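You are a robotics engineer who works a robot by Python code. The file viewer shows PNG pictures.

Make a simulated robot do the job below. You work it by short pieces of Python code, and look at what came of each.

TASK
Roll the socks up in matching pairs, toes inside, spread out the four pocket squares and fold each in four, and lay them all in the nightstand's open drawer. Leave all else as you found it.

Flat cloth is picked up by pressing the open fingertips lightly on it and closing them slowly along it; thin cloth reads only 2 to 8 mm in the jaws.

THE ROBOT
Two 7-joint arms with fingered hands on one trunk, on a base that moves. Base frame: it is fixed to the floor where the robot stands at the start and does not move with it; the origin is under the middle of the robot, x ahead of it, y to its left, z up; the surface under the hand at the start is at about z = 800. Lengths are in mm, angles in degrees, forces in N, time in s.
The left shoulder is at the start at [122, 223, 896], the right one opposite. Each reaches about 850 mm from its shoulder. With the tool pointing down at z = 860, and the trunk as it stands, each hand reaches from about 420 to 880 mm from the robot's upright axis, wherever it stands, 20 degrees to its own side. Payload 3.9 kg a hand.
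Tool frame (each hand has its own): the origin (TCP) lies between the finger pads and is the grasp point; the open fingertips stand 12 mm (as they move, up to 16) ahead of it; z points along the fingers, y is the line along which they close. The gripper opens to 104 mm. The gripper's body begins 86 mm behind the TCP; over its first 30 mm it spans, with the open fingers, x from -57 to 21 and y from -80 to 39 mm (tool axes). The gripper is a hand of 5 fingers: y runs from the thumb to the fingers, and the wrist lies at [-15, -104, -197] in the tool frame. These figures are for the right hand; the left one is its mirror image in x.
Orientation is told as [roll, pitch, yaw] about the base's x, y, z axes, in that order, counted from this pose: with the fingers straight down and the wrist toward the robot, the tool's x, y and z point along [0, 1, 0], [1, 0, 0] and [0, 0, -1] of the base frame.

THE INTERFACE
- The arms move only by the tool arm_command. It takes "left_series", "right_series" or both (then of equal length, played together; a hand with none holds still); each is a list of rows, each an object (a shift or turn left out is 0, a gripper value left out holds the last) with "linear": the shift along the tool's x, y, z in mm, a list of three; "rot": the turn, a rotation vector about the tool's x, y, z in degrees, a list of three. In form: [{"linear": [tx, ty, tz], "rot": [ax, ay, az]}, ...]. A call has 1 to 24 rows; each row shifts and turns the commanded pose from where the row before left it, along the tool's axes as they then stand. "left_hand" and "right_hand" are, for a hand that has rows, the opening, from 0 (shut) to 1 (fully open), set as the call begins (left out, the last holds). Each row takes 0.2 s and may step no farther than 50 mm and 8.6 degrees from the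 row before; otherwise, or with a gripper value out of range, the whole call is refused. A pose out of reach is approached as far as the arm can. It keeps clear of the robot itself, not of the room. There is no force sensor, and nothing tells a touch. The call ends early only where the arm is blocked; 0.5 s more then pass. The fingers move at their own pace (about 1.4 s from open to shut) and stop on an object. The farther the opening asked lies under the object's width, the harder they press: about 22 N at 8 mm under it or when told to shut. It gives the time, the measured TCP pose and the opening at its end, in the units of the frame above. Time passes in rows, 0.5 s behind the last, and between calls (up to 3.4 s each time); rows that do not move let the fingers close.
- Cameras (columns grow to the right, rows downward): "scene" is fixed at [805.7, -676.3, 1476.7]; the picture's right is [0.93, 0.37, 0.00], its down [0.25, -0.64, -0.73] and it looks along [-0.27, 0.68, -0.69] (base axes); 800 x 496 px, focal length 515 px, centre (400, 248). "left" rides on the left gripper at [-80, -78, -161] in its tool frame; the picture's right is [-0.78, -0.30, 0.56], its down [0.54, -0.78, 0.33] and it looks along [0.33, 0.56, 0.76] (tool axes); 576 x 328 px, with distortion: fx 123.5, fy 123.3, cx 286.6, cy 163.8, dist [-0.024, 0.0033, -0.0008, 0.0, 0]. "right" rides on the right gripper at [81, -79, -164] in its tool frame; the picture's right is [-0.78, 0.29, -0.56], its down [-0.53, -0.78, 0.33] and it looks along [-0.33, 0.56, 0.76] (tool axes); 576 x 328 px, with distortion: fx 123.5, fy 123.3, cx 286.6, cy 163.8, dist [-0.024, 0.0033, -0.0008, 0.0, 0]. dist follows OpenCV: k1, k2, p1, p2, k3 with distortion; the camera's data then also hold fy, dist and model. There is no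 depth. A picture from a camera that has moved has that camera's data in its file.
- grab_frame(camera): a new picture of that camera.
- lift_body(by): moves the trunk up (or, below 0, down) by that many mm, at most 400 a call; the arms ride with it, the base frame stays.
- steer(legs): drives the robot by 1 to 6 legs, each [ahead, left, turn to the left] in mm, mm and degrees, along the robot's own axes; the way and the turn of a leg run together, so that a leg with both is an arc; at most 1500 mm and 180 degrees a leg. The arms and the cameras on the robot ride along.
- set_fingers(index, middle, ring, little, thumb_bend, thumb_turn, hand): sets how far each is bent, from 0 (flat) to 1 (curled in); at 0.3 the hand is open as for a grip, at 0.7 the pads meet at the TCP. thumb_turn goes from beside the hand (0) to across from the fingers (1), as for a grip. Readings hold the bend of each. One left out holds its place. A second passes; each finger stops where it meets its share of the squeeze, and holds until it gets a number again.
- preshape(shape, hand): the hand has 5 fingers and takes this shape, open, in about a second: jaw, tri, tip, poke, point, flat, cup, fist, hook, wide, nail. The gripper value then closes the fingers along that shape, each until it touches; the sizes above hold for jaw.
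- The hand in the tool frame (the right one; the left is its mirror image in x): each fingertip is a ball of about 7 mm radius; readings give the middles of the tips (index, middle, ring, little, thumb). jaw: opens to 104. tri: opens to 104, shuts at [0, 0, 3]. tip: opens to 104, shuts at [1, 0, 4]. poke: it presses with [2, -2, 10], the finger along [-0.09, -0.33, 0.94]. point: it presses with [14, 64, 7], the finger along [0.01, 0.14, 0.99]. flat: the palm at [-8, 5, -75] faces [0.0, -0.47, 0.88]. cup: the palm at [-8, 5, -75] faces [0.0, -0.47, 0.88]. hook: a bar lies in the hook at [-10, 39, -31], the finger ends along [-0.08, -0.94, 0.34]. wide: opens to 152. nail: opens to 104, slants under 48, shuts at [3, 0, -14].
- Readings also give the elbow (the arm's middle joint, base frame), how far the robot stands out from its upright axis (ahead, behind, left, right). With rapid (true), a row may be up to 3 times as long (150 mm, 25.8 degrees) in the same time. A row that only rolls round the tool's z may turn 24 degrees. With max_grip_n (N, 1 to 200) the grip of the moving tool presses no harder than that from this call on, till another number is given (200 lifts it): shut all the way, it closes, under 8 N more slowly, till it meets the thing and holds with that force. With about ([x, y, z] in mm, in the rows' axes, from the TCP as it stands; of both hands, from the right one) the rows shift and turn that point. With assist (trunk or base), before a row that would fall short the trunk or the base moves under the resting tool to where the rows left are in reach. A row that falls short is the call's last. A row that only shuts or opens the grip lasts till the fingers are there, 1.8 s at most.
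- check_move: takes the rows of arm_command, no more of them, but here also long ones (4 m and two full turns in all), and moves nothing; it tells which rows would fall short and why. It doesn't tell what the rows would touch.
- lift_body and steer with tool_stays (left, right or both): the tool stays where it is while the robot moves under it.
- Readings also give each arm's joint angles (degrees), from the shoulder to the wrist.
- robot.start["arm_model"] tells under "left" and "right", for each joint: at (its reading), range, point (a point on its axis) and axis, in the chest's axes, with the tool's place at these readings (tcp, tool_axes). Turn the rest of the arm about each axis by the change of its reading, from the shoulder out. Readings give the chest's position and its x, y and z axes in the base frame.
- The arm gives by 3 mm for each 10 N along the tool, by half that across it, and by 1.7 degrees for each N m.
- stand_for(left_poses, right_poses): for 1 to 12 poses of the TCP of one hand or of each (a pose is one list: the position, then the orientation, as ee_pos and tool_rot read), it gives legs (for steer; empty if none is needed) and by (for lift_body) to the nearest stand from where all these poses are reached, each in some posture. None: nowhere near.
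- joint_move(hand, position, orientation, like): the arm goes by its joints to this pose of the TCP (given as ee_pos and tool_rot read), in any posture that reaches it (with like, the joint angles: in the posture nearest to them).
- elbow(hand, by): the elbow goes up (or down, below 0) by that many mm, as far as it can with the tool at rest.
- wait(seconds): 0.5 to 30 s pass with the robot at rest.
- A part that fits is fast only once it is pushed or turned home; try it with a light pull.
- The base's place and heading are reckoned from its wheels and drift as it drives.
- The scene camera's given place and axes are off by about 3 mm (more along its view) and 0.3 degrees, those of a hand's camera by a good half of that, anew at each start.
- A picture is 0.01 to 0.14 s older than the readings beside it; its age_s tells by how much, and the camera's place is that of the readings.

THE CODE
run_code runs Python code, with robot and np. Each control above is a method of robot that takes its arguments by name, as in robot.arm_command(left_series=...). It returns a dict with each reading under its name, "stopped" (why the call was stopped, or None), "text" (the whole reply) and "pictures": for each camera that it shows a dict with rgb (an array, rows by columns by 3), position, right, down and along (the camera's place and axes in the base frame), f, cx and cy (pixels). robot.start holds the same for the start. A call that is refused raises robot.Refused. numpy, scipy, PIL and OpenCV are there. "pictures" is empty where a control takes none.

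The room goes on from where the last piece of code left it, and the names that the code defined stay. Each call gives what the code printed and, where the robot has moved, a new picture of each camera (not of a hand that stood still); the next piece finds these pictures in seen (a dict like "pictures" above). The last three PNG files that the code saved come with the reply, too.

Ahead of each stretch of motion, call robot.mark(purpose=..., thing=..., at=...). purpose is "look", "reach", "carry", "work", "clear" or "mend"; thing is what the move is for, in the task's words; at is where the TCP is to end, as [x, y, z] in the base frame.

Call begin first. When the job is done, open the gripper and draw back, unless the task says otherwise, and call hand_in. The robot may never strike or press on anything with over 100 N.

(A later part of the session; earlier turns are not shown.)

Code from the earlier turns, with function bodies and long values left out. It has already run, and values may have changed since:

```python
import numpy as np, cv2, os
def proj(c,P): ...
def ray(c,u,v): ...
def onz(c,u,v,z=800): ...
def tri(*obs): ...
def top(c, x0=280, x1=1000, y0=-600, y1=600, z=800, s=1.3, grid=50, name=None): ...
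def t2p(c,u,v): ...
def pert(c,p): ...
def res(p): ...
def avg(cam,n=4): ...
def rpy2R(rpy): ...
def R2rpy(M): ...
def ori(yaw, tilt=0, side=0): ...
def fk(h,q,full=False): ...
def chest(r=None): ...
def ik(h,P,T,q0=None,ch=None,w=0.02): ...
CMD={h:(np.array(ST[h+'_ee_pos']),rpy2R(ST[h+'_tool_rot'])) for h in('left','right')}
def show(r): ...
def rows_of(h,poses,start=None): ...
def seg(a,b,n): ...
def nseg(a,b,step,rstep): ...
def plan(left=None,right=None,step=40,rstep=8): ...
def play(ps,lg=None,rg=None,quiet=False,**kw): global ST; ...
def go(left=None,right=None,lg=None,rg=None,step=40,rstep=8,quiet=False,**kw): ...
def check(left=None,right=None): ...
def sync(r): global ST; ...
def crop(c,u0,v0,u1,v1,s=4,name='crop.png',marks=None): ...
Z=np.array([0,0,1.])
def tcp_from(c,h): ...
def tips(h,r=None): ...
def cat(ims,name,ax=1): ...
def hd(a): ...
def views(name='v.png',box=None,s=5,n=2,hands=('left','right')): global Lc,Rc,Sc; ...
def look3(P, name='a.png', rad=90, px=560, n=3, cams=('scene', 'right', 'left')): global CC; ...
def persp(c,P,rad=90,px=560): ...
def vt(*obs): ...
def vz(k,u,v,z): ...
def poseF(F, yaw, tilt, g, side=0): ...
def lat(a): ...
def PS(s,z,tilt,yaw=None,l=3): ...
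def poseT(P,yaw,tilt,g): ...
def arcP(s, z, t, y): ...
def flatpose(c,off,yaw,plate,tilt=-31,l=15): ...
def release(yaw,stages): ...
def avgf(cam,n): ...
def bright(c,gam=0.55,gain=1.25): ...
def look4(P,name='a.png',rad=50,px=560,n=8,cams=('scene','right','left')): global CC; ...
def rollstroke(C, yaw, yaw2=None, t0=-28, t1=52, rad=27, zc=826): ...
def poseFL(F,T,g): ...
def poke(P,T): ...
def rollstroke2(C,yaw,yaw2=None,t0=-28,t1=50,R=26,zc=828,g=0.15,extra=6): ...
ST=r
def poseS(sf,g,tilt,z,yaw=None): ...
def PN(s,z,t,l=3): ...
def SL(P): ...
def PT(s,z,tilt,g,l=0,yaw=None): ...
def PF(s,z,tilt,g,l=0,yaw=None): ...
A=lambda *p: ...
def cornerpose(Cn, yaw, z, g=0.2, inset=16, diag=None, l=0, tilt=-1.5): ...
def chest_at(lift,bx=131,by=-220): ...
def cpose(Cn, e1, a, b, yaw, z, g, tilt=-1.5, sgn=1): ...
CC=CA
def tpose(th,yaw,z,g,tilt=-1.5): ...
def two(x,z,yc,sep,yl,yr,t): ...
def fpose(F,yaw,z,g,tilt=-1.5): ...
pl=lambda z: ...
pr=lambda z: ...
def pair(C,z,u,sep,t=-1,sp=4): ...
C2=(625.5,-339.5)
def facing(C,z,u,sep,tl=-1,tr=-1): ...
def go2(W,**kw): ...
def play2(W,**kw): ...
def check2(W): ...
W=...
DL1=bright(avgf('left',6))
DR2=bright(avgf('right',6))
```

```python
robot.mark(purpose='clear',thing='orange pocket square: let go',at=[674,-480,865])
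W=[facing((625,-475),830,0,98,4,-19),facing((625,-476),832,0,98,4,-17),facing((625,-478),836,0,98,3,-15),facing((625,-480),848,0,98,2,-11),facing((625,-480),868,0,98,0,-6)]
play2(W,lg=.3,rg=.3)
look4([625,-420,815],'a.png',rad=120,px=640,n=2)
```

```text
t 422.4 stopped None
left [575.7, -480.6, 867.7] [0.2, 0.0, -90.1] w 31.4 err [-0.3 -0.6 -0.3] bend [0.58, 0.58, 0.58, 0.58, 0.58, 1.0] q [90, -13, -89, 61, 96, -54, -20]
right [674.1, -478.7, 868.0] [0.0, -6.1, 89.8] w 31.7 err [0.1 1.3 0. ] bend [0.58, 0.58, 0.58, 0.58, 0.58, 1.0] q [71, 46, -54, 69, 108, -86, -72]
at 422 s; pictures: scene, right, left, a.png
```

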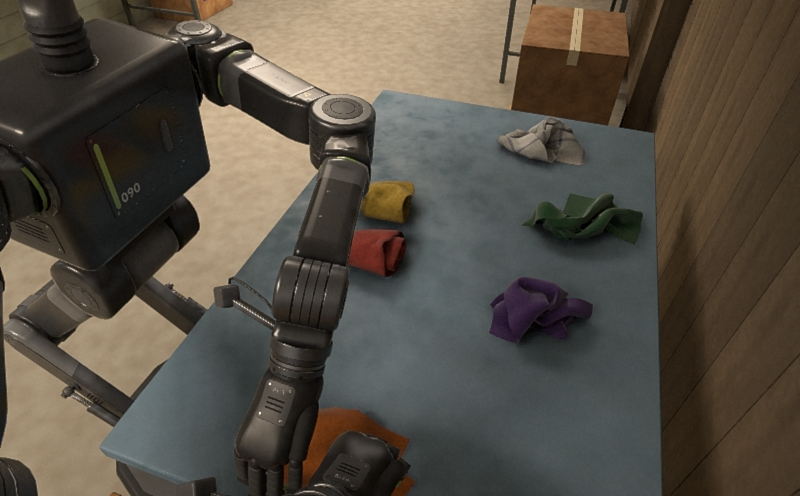

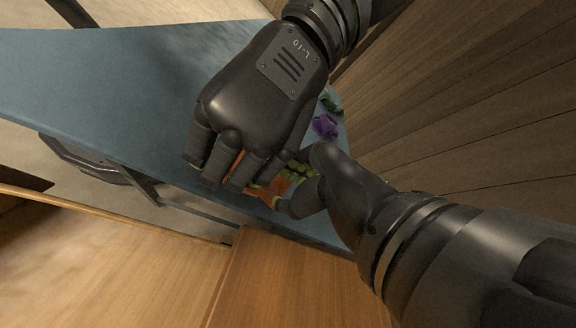

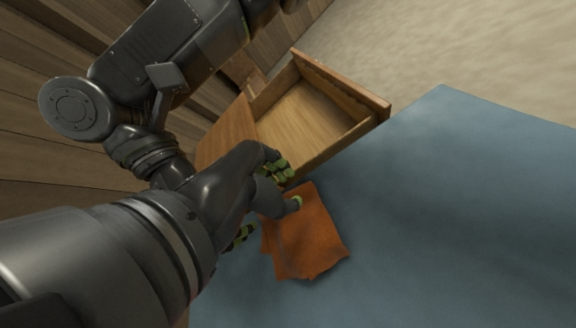

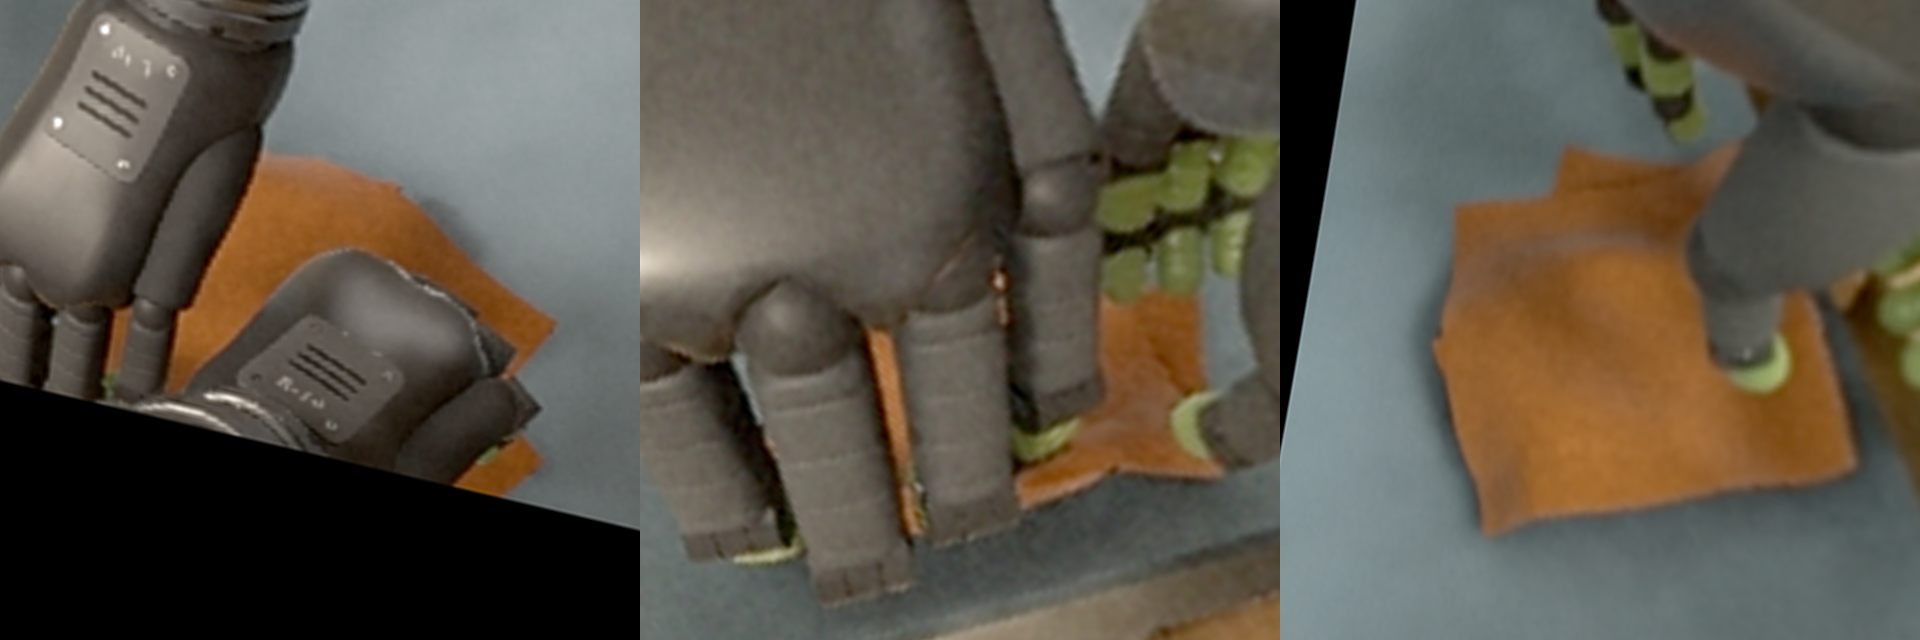

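```python
robot.mark(purpose='reach',thing='orange pocket square: creased edge',at=[570,-425,812])
W=[((A(575,-400,890),ori(-85,0)),(A(672,-480,880),ori(84,-5))),((A(590,-250,900),ori(-72,0)),(A(630,-460,880),ori(50,-3))),((A(610,-190,900),ori(-65,0)),(A(572,-425,868),ori(5,-1)))]
if check2(W):
    go2(W,step=40,rg=.5)
    look4([630,-425,812],'a.png',rad=115,px=640,n=4)
    Rc=CC['right'];Lc=CC['left'];Sc=CC['scene']
    cat([top(Lc,530,750,-520,-320,z=810,s=3,grid=25),top(Rc,530,750,-520,-320,z=810,s=3,grid=25),top(Sc,530,750,-520,-320,z=810,s=3,grid=25)],'t.png')
```

```text
every row is in reach
left fingertips at the last pose, as now bent (base frame): [[614.0, -214.0, 896.0], [629.0, -207.0, 896.0], [645.0, -200.0, 900.0], [659.0, -196.0, 912.0], [600.0, -169.0, 897.0]]
right fingertips at the last pose, as now bent (base frame): [[594.0, -415.0, 865.0], [595.0, -432.0, 865.0], [597.0, -449.0, 869.0], [600.0, -463.0, 881.0], [548.0, -425.0, 865.0]]
t 425.7 stopped None
left [609.4, -190.8, 899.6] [0.0, 0.1, -64.9] w 31.4 err [-0.6 -0.8 -0.4] bend [0.58, 0.58, 0.58, 0.58, 0.58, 1.0] q [97, 37, -91, 105, 88, -52, 4]
right [571.4, -423.2, 868.6] [0.0, -0.9, 5.0] w 50.8 err [-0.6  1.8  0.6] bend [0.5, 0.5, 0.5, 0.5, 0.52, 1.0] q [64, 59, -60, 132, 45, -83, 61]
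at 426 s; pictures: scene, right, left, a.png, t.png
```

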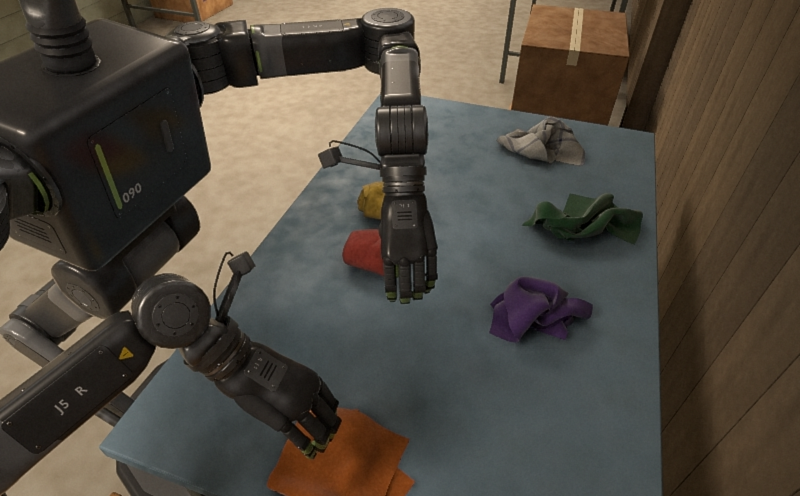

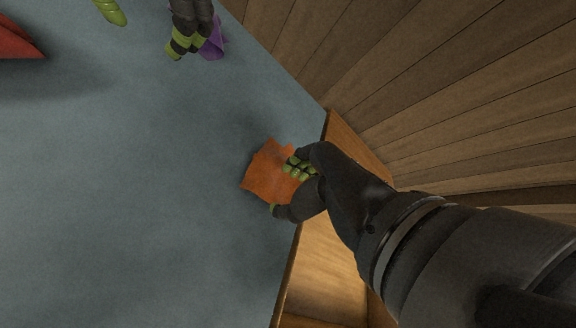

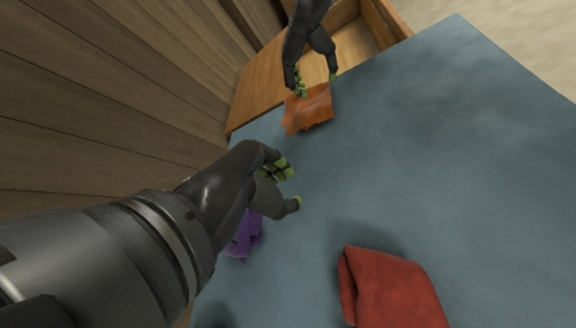

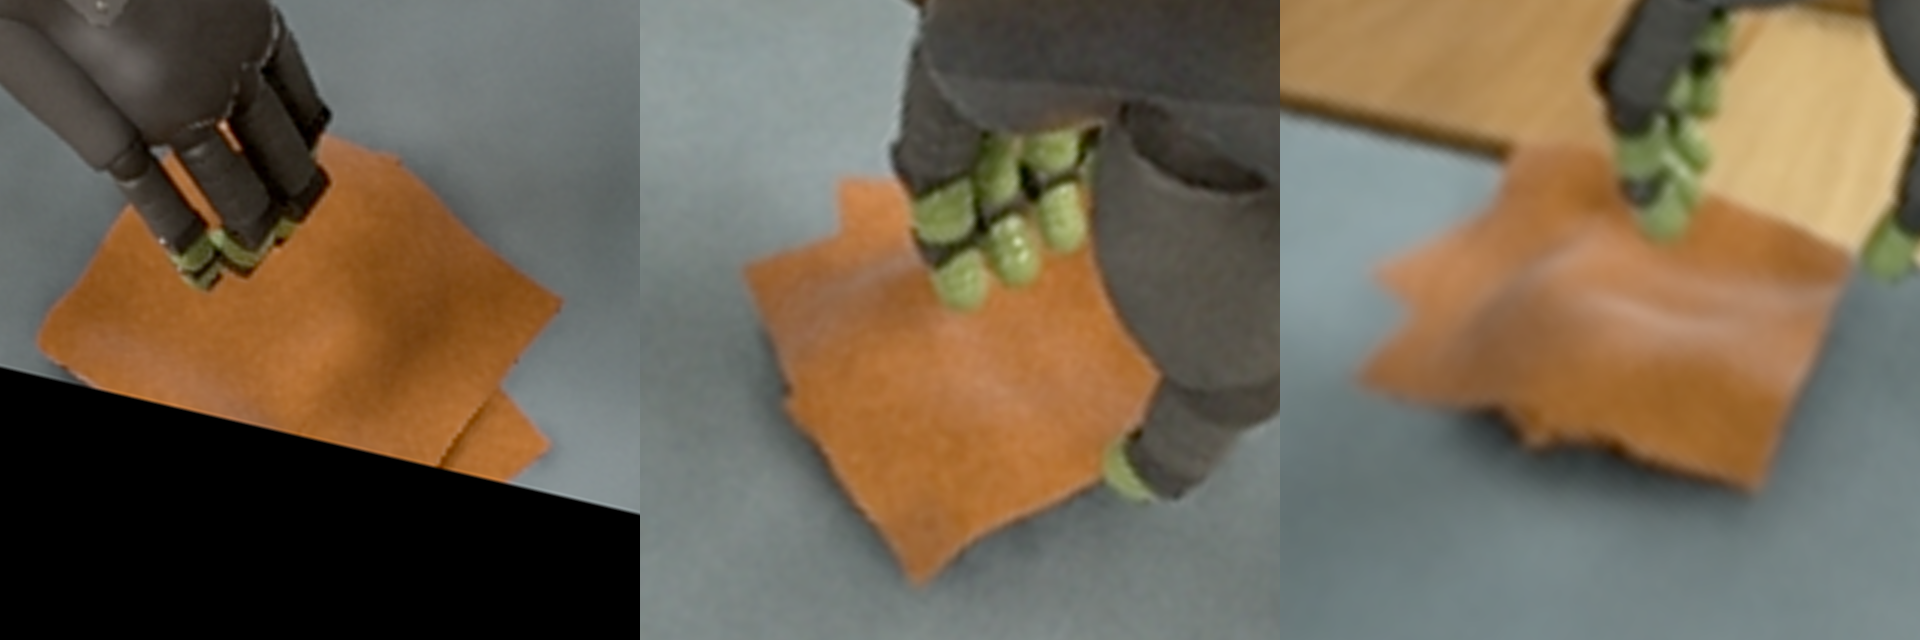

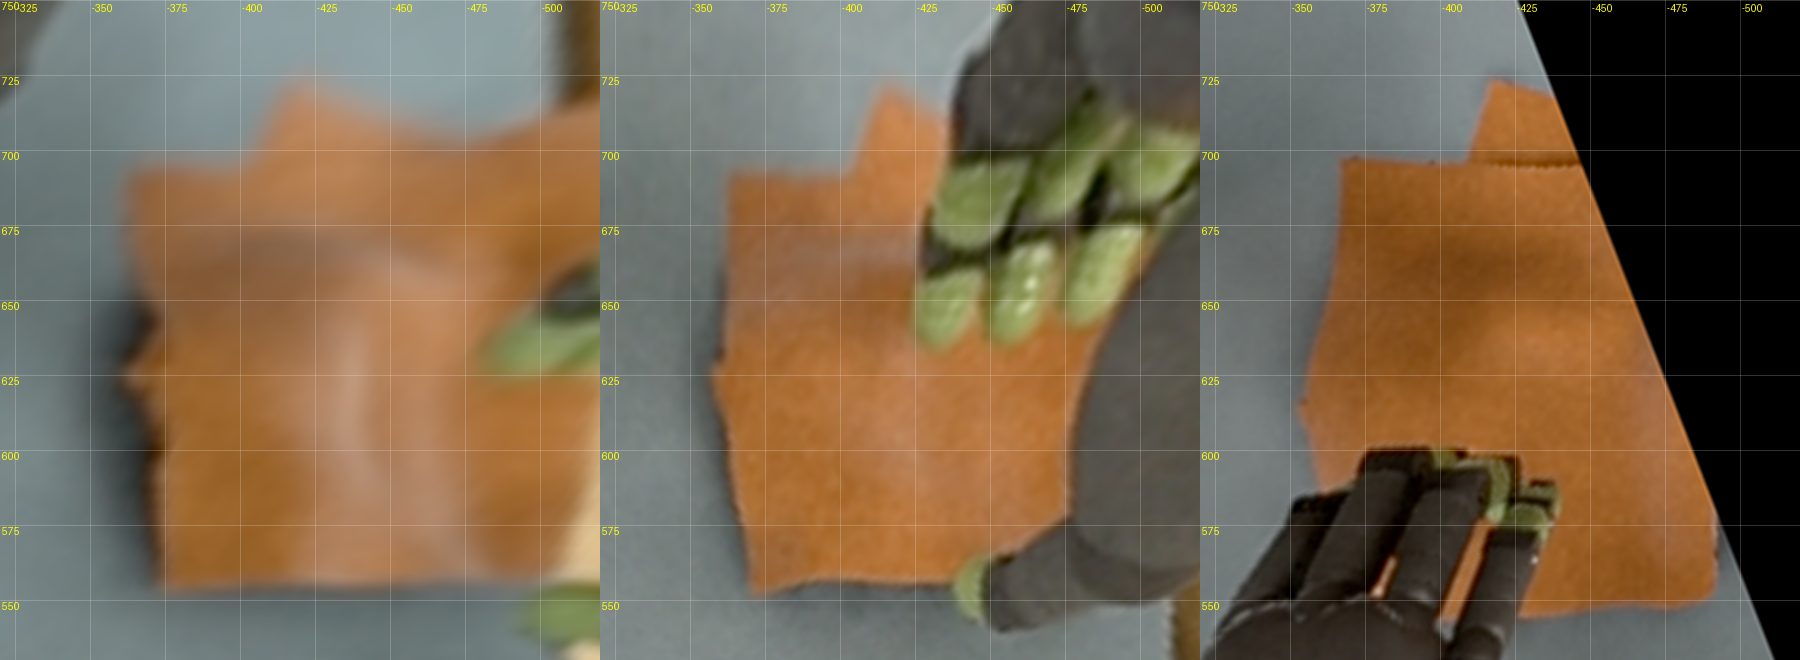

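```python
g=.36
pr=lambda z: tpose((545,-381),-10,z,g,tilt=-2)
robot.mark(purpose='mend',thing='orange pocket square: open the second fold',at=pr(811)[0].round().tolist())
wr=[pr(840),pr(820),pr(811)]
r=check(None,wr+[(A(575,-470,925),ori(40,-2)),(A(590,-575,900),ori(95,-2))])
go(right=wr,rg=g,step=[25,14,5])
play(dict(right=[pr(811.2)]*6),rg=0,max_grip_n=7)
P0=CMD['right'][0]
go(right=[(P0+Z*9,CMD['right'][1]),(A(572,-398,865),ori(-3,-2))],step=[4,10])
look4([600,-400,830],'a.png',rad=110,px=640,n=2)
```

```text
every row is in reach
right fingertips at the last pose, as now bent (base frame): [[581.0, -541.0, 898.0], [598.0, -540.0, 898.0], [614.0, -537.0, 902.0], [628.0, -534.0, 914.0], [592.0, -607.0, 896.0]]
t 427.3 stopped None
left [609.2, -190.3, 899.4] [0.0, 0.1, -64.9] w 31.4 err [-0.8 -0.3 -0.6] bend [0.58, 0.58, 0.58, 0.58, 0.58, 1.0] q [97, 37, -91, 105, 88, -52, 4]
right [570.5, -383.5, 813.4] [0.0, -2.2, -9.9] w 37.6 err [-0.3  2.1  2.4] bend [0.56, 0.56, 0.55, 0.56, 0.56, 1.0] q [59, 46, -68, 129, 27, -96, 81]
t 429.1 stopped None
left [609.3, -190.2, 899.3] [0.0, 0.1, -64.9] w 31.4 err [-0.7 -0.2 -0.7] bend [0.58, 0.58, 0.58, 0.58, 0.58, 1.0] q [97, 37, -91, 105, 88, -52, 4]
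right [571.5, -383.6, 814.7] [0.1, -2.3, -10.0] w 0.0 err [0.7 2.  3.5] bend [0.67, 0.7, 0.71, 0.71, 0.7, 1.0] q [59, 46, -68, 129, 27, -96, 80]
t 431.3 stopped None
left [609.4, -190.4, 899.0] [0.0, 0.1, -64.9] w 31.4 err [-0.6 -0.4 -1. ] bend [0.58, 0.58, 0.58, 0.58, 0.58, 1.0] q [97, 37, -91, 105, 88, -52, 4]
right [572.0, -396.4, 866.1] [0.0, -1.8, -3.3] w 0.0 err [0.  1.6 1.1] bend [0.69, 0.7, 0.71, 0.72, 0.7, 1.0] q [65, 51, -63, 132, 38, -94, 72]
at 431 s; pictures: scene, right, a.png
```

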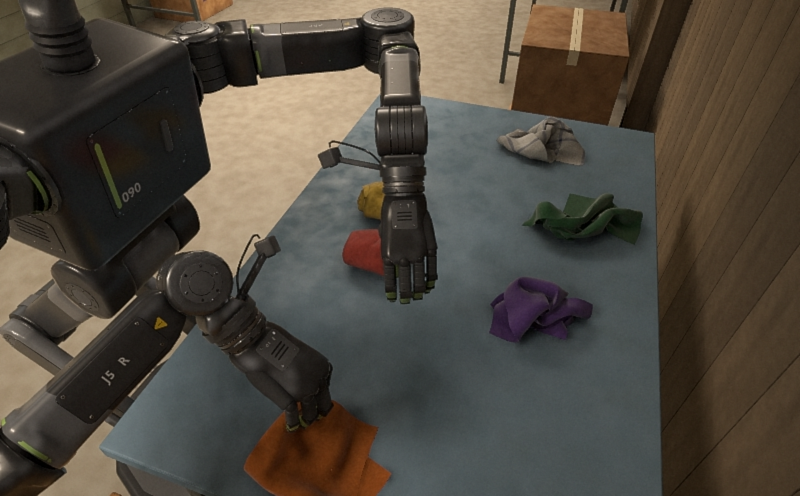

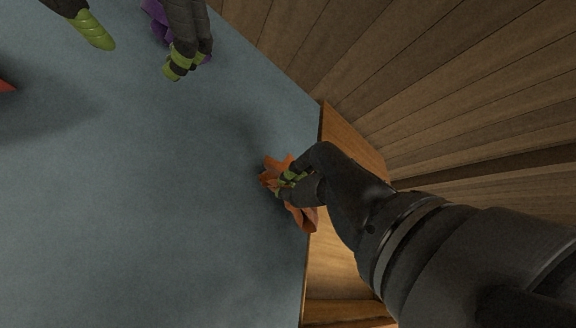

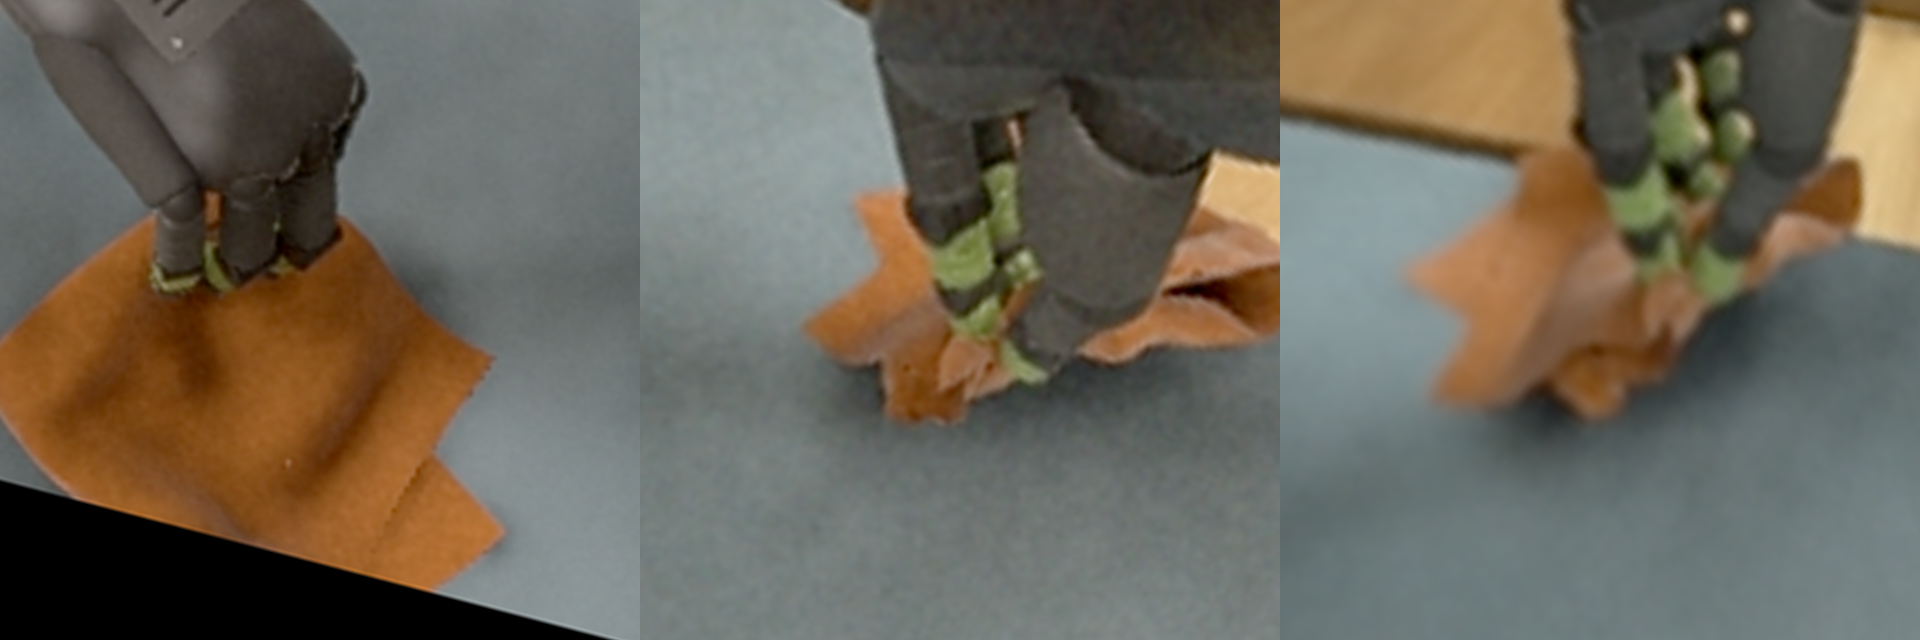

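```python
import inspect
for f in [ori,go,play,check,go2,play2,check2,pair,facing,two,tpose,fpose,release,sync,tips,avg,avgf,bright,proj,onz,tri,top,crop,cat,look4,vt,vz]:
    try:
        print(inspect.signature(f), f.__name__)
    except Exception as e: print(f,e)
print(CMD)
print({k:v for k,v in ST.items() if k not in ('pictures','text')} if isinstance(ST,dict) else ST)
look4(A(575,-398,830),'a.png',rad=130,px=520,n=4)
```

```text
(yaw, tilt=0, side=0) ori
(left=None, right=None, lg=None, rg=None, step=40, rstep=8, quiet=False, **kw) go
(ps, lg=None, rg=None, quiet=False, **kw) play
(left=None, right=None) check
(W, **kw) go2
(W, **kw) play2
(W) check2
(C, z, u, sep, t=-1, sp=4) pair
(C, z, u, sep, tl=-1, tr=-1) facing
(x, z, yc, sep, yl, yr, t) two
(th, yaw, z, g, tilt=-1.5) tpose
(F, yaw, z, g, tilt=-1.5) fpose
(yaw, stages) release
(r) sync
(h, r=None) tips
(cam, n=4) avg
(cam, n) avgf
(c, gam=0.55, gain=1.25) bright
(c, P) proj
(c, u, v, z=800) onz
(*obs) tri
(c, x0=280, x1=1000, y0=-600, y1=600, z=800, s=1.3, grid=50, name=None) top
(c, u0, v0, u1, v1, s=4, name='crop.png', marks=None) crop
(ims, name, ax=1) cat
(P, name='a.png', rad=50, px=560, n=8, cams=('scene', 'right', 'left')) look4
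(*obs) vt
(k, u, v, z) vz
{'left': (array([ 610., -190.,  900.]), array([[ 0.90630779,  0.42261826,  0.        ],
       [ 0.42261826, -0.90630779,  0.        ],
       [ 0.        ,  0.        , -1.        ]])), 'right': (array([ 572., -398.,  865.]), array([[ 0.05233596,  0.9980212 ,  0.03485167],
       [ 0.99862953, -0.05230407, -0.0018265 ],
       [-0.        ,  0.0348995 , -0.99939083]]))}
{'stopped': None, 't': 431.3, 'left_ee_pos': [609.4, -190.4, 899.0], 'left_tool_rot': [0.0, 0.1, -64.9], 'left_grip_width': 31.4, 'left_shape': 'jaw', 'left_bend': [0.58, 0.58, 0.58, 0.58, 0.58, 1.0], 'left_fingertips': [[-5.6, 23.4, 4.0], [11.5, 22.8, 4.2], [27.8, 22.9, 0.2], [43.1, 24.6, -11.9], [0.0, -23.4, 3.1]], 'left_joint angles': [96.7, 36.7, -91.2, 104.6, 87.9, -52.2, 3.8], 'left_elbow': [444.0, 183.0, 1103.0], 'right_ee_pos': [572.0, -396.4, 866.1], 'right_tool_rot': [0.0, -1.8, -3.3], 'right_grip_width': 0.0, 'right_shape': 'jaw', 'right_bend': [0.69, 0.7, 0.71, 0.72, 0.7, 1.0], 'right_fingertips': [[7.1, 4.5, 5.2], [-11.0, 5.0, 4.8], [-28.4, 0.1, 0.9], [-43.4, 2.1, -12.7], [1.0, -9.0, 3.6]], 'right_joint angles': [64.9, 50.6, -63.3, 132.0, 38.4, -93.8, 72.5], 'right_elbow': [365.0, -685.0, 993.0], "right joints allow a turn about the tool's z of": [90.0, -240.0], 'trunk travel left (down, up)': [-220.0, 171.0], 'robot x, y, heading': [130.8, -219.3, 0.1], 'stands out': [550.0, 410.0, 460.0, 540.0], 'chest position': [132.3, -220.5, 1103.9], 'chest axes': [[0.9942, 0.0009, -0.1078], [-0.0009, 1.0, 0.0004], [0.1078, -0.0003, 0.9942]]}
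at 431 s; pictures: a.png
```

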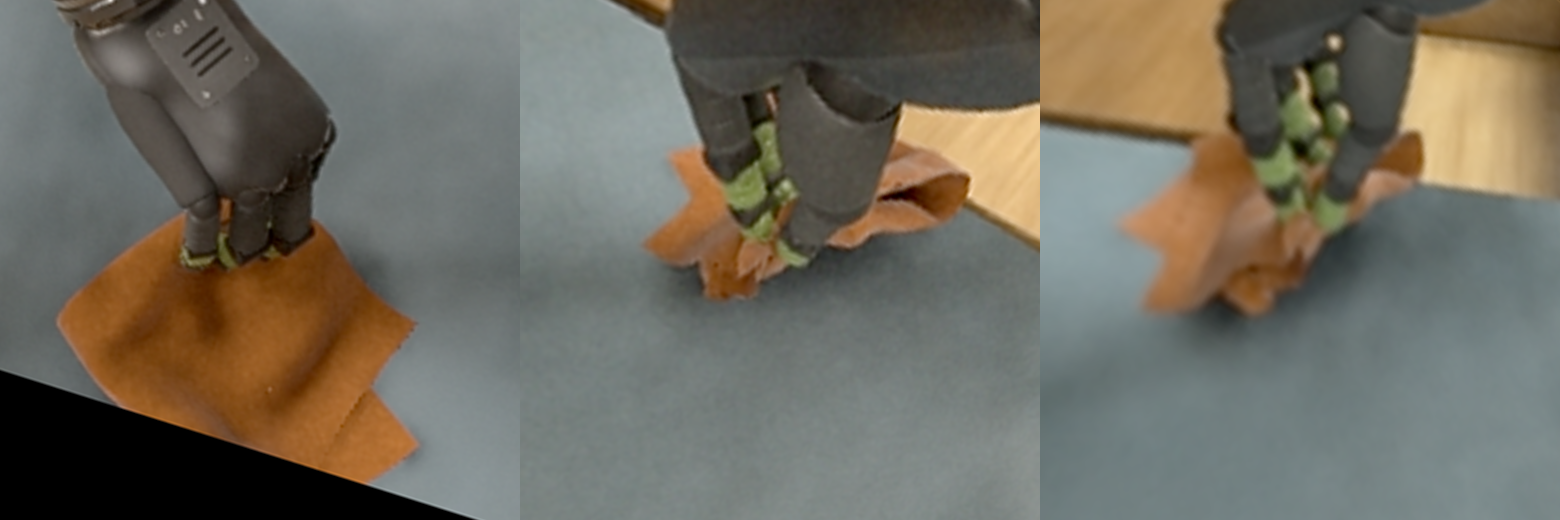

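```python
look4(A(585,-385,830),'a.png',rad=70,px=520,n=8)
c=avg('scene',3)
from PIL import Image
Image.fromarray(c['rgb'].astype('uint8')).resize((1600,992)).save('b.png')
```

```text
at 431 s; pictures: a.png, b.png
```

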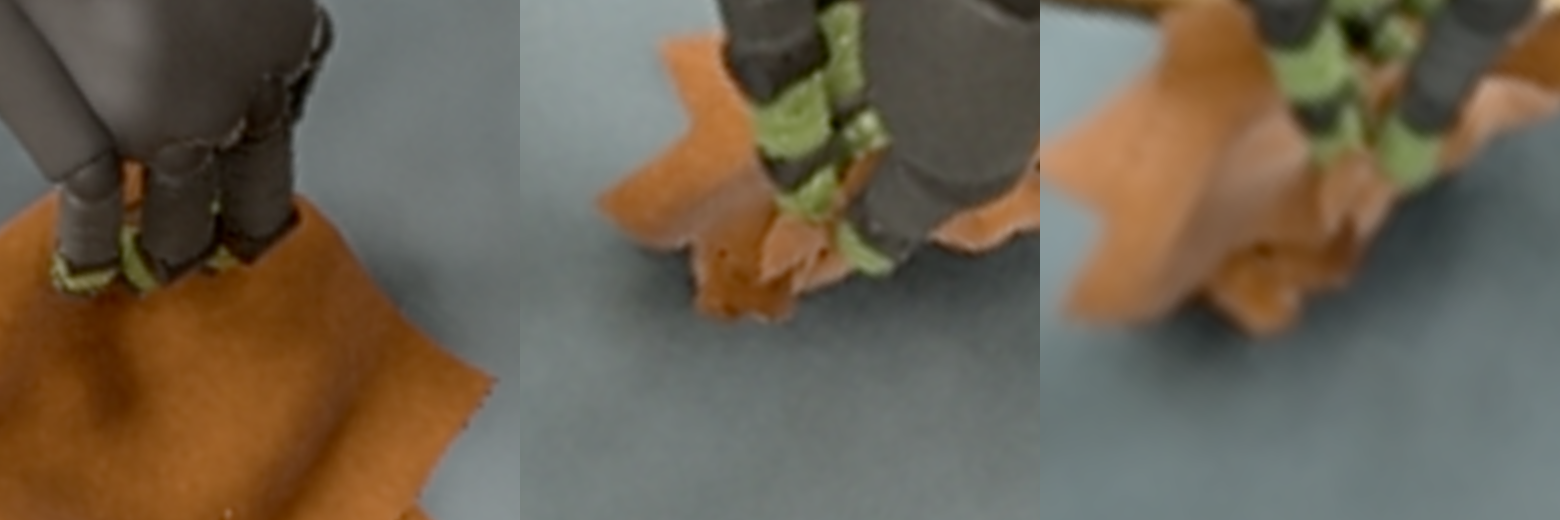

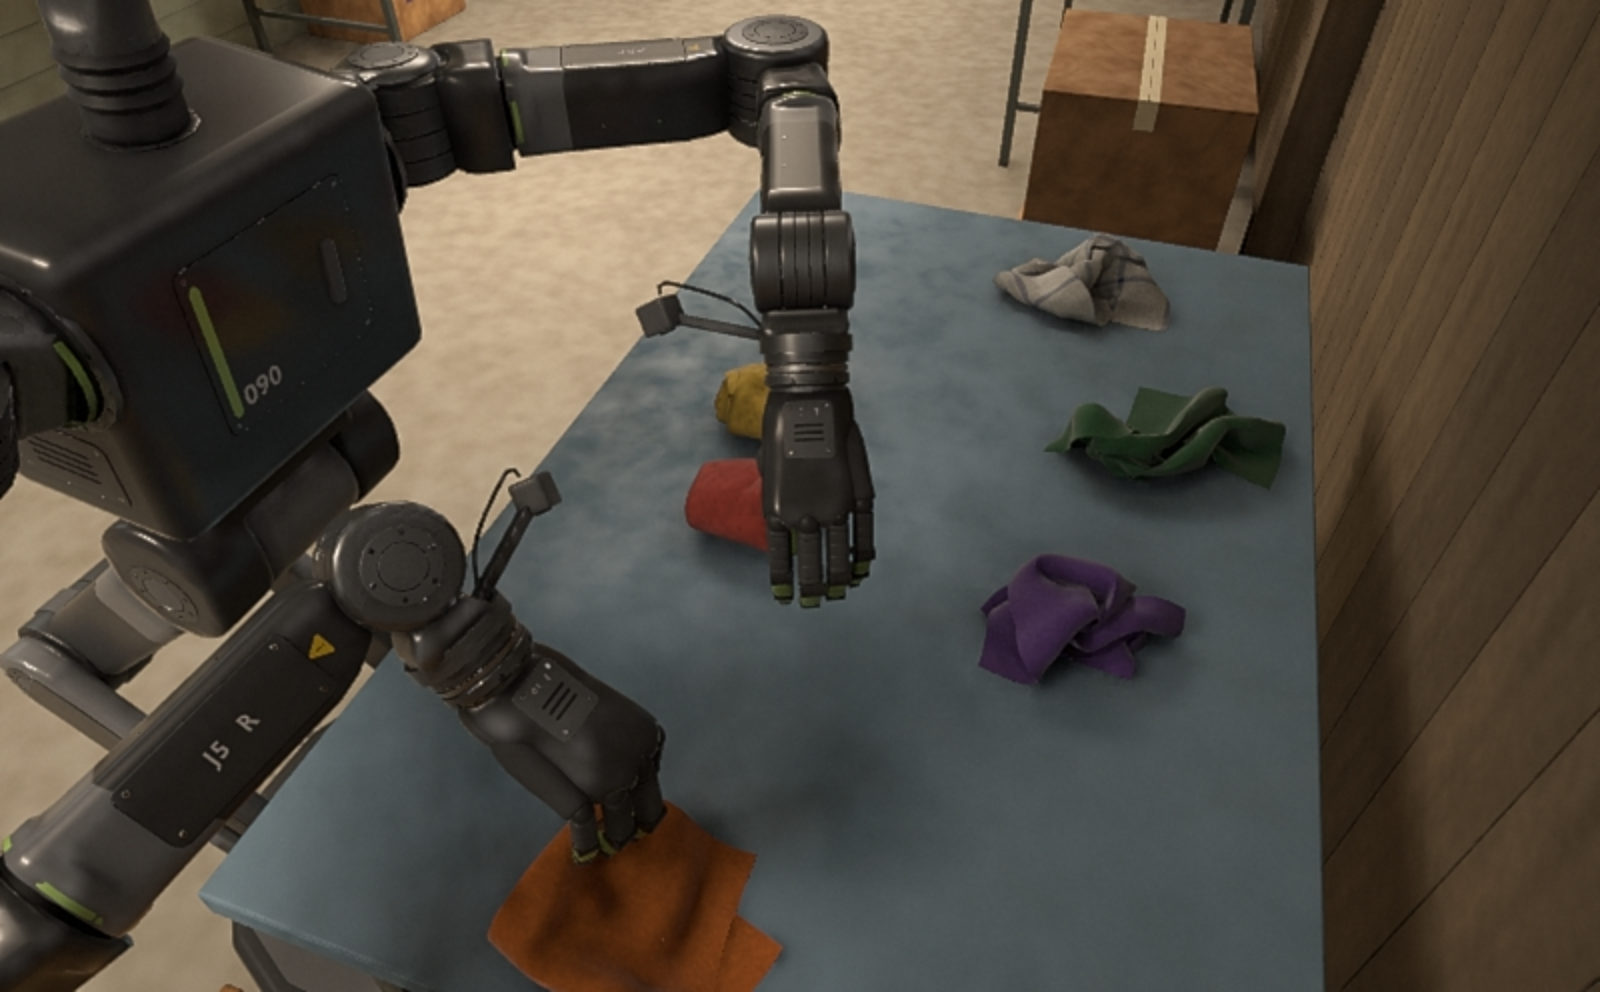

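```python
robot.mark(purpose='mend',thing='orange pocket square',at=[580,-545,915])
W=[(A(574,-440,905),ori(15,-2)),(A(577,-490,925),ori(45,-2)),(A(580,-545,915),ori(80,-2))]
print(check(right=W))
go(right=W,step=18)
look4(A(600,-420,820),'a.png',rad=150,px=520,n=6)
```

```text
every row is in reach
right fingertips at the last pose, as now bent (base frame): [[574.0, -537.0, 911.0], [591.0, -540.0, 911.0], [607.0, -548.0, 914.0], [622.0, -549.0, 928.0], [577.0, -553.0, 911.0]]
{'stopped': None, 'text': 'every row is in reach\nright fingertips at the last pose, as now bent (base frame): [[574.0, -537.0, 911.0], [591.0, -540.0, 911.0], [607.0, -548.0, 914.0], [622.0, -549.0, 928.0], [577.0, -553.0, 911.0]]', 'every row is in reach': '', 'right fingertips at the last pose, as now bent (base frame)': [[574.0, -537.0, 911.0], [591.0, -540.0, 911.0], [607.0, -548.0, 914.0], [622.0, -549.0, 928.0], [577.0, -553.0, 911.0]], 'pictures': {}}
t 434.3 stopped None
left [609.6, -191.2, 899.0] [0.0, 0.2, -64.9] w 31.4 err [-0.4 -1.2 -1. ] bend [0.58, 0.58, 0.58, 0.58, 0.58, 1.0] q [97, 37, -91, 105, 88, -52, 4]
right [580.1, -543.5, 915.6] [-0.1, -2.5, 80.1] w 0.0 err [0.1 1.5 0.6] bend [0.69, 0.7, 0.71, 0.72, 0.7, 1.0] q [67, 70, -51, 95, 114, -81, -58]
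at 435 s; pictures: scene, right, a.png
```

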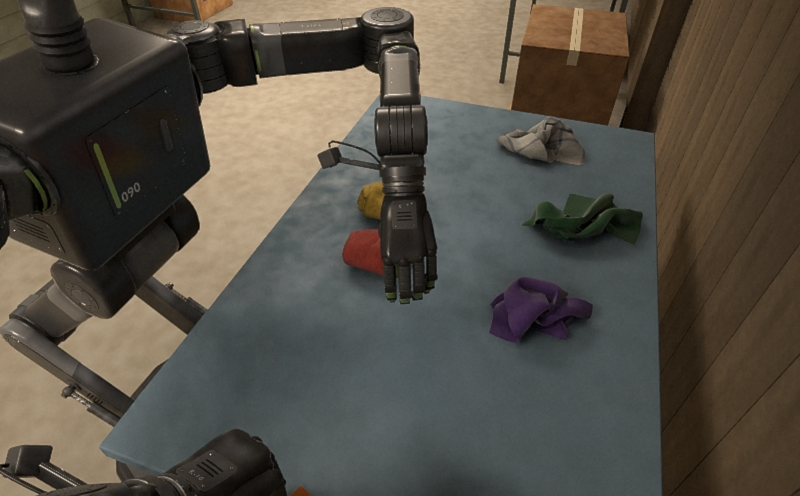

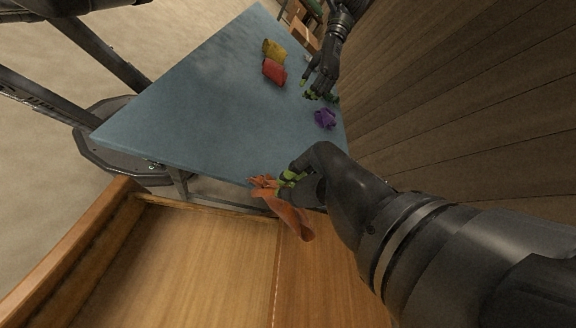

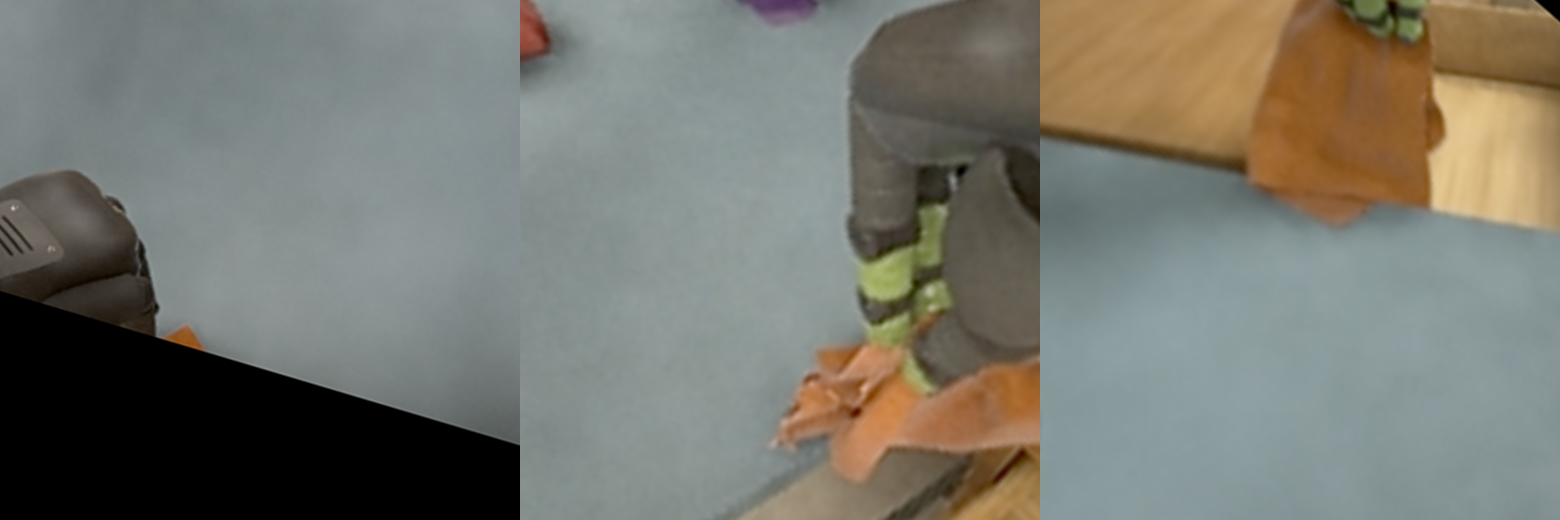

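```python
look4(A(600,-535,860),'a.png',rad=130,px=700,n=10,cams=('right','left'))
look4(A(580,-535,900),'b.png',rad=60,px=700,n=10,cams=('right','left'))
```

```text
at 435 s; pictures: a.png, b.png
```

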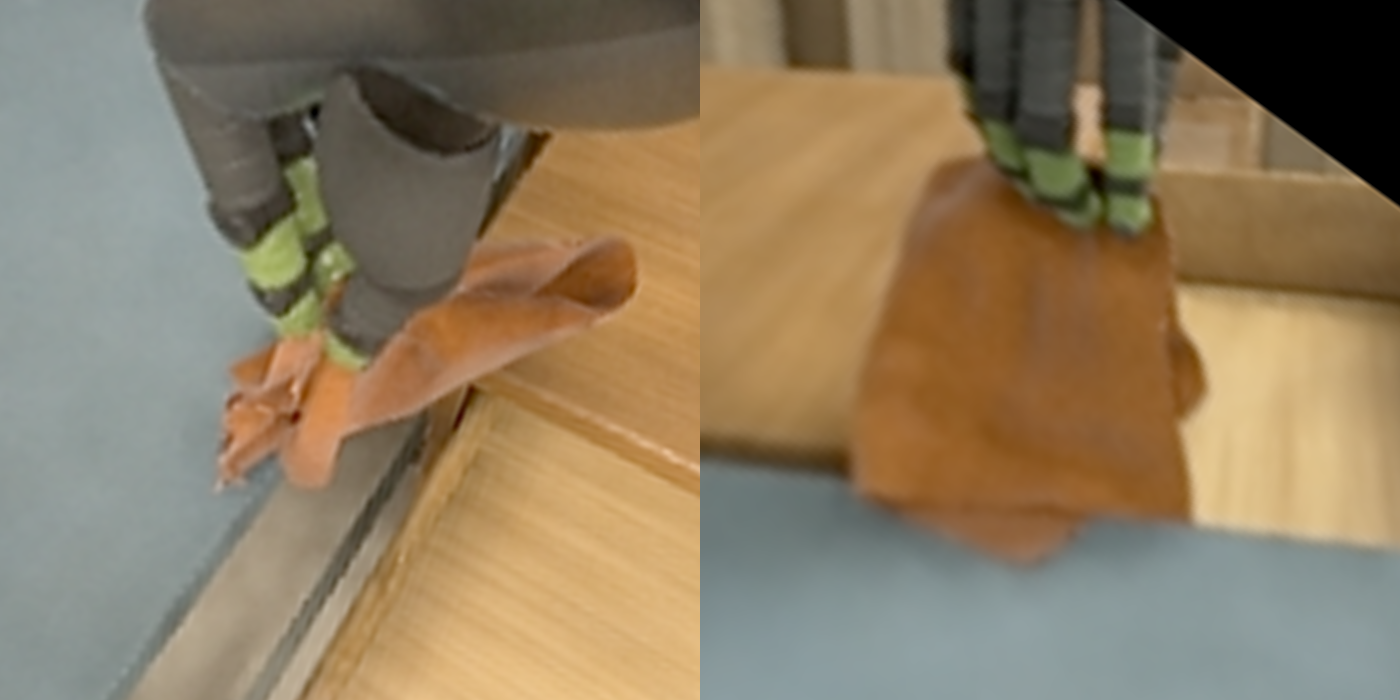

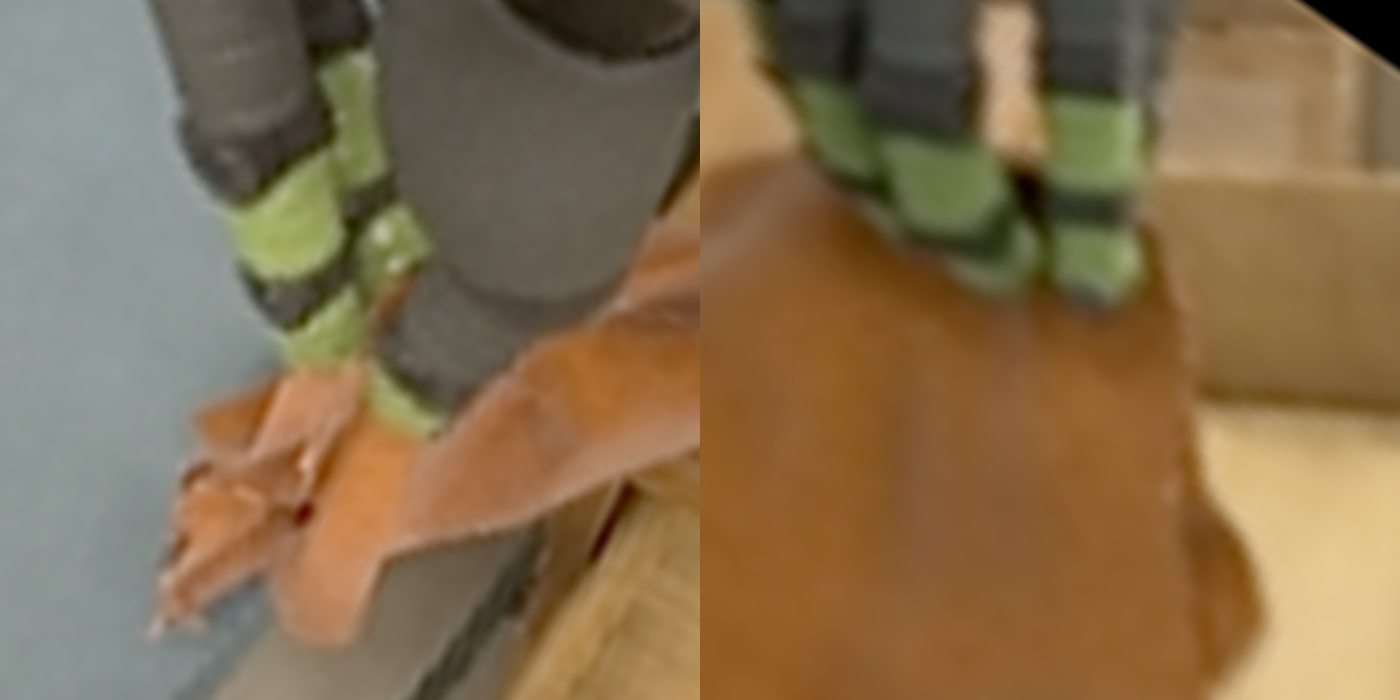

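```python
robot.mark(purpose='mend',thing='orange pocket square',at=[685,-450,985])
W=[(A(590,-535,960),ori(70,-2)),(A(635,-495,985),ori(35,-2)),(A(685,-450,985),ori(0,-2))]
print(check(right=W)['text'][:200])
go(right=W,step=22)
look4(A(690,-455,910),'a.png',rad=130,px=520,n=6)
```

```text
every row is in reach
right fingertips at the last pose, as now bent (base frame): [[690.0, -442.0, 981.0], [690.0, -460.0, 981.0], [684.0, -477.0, 985.0], [686.0, -492.0, 998.0], [676.0, -448.0, 981.0]]
every row is in reach
right fingertips at the last pose, as now bent (base frame): [[690.0, -442.0, 981.0], [690.0, -460.0, 981.0], [684.0, -477.0, 985.0], [686.0, -492.0, 998.0], [676.0, -448.0, 981.
t 438.0 stopped None
left [609.0, -190.9, 899.4] [0.0, 0.1, -64.9] w 31.4 err [-1.  -0.9 -0.6] bend [0.58, 0.58, 0.58, 0.58, 0.58, 1.0] q [97, 37, -91, 105, 88, -52, 4]
right [684.3, -448.9, 985.9] [0.0, -2.5, -0.1] w 0.0 err [-0.7  1.1  0.9] bend [0.69, 0.7, 0.71, 0.72, 0.7, 1.0] q [85, 50, -61, 107, 58, -87, 50]
at 439 s; pictures: scene, right, a.png
```

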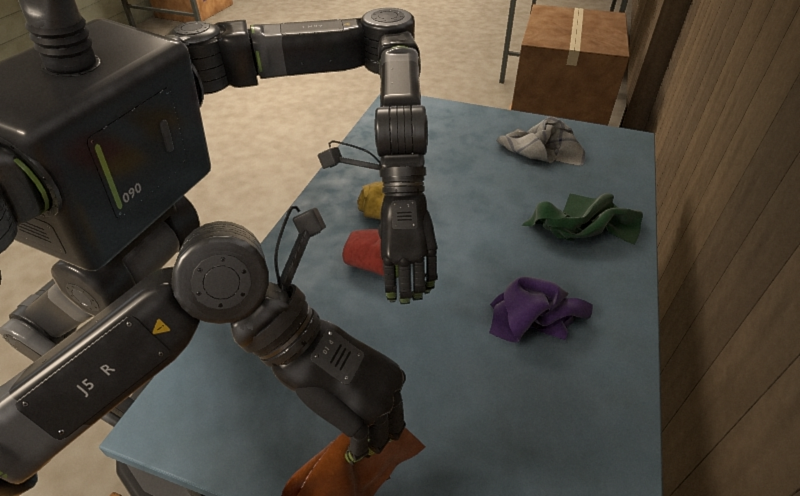

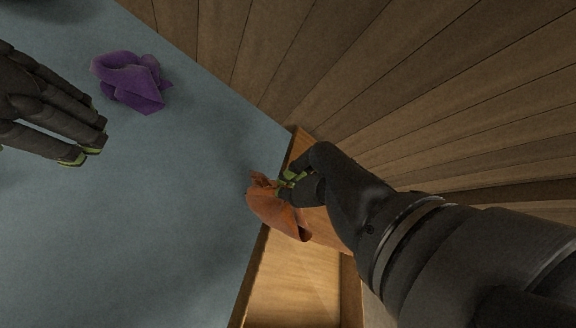

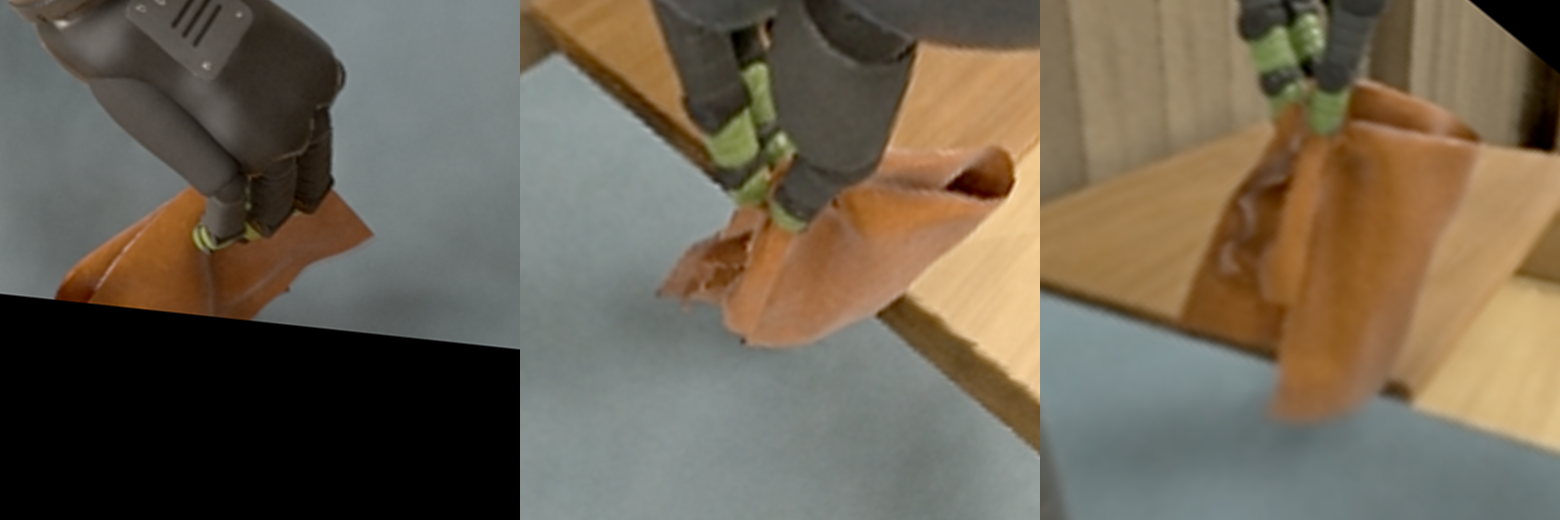

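```python
look4(A(685,-455,915),'a.png',rad=110,px=760,n=16,cams=('right','left'))
for k in ('right','left'):
    r=robot.grab_frame(camera=k)['pictures'][k]; print(k,np.round(r['position']))
```

```text
right [ 599. -368. 1147.]
left [ 505. -154. 1061.]
at 439 s; pictures: a.png
```

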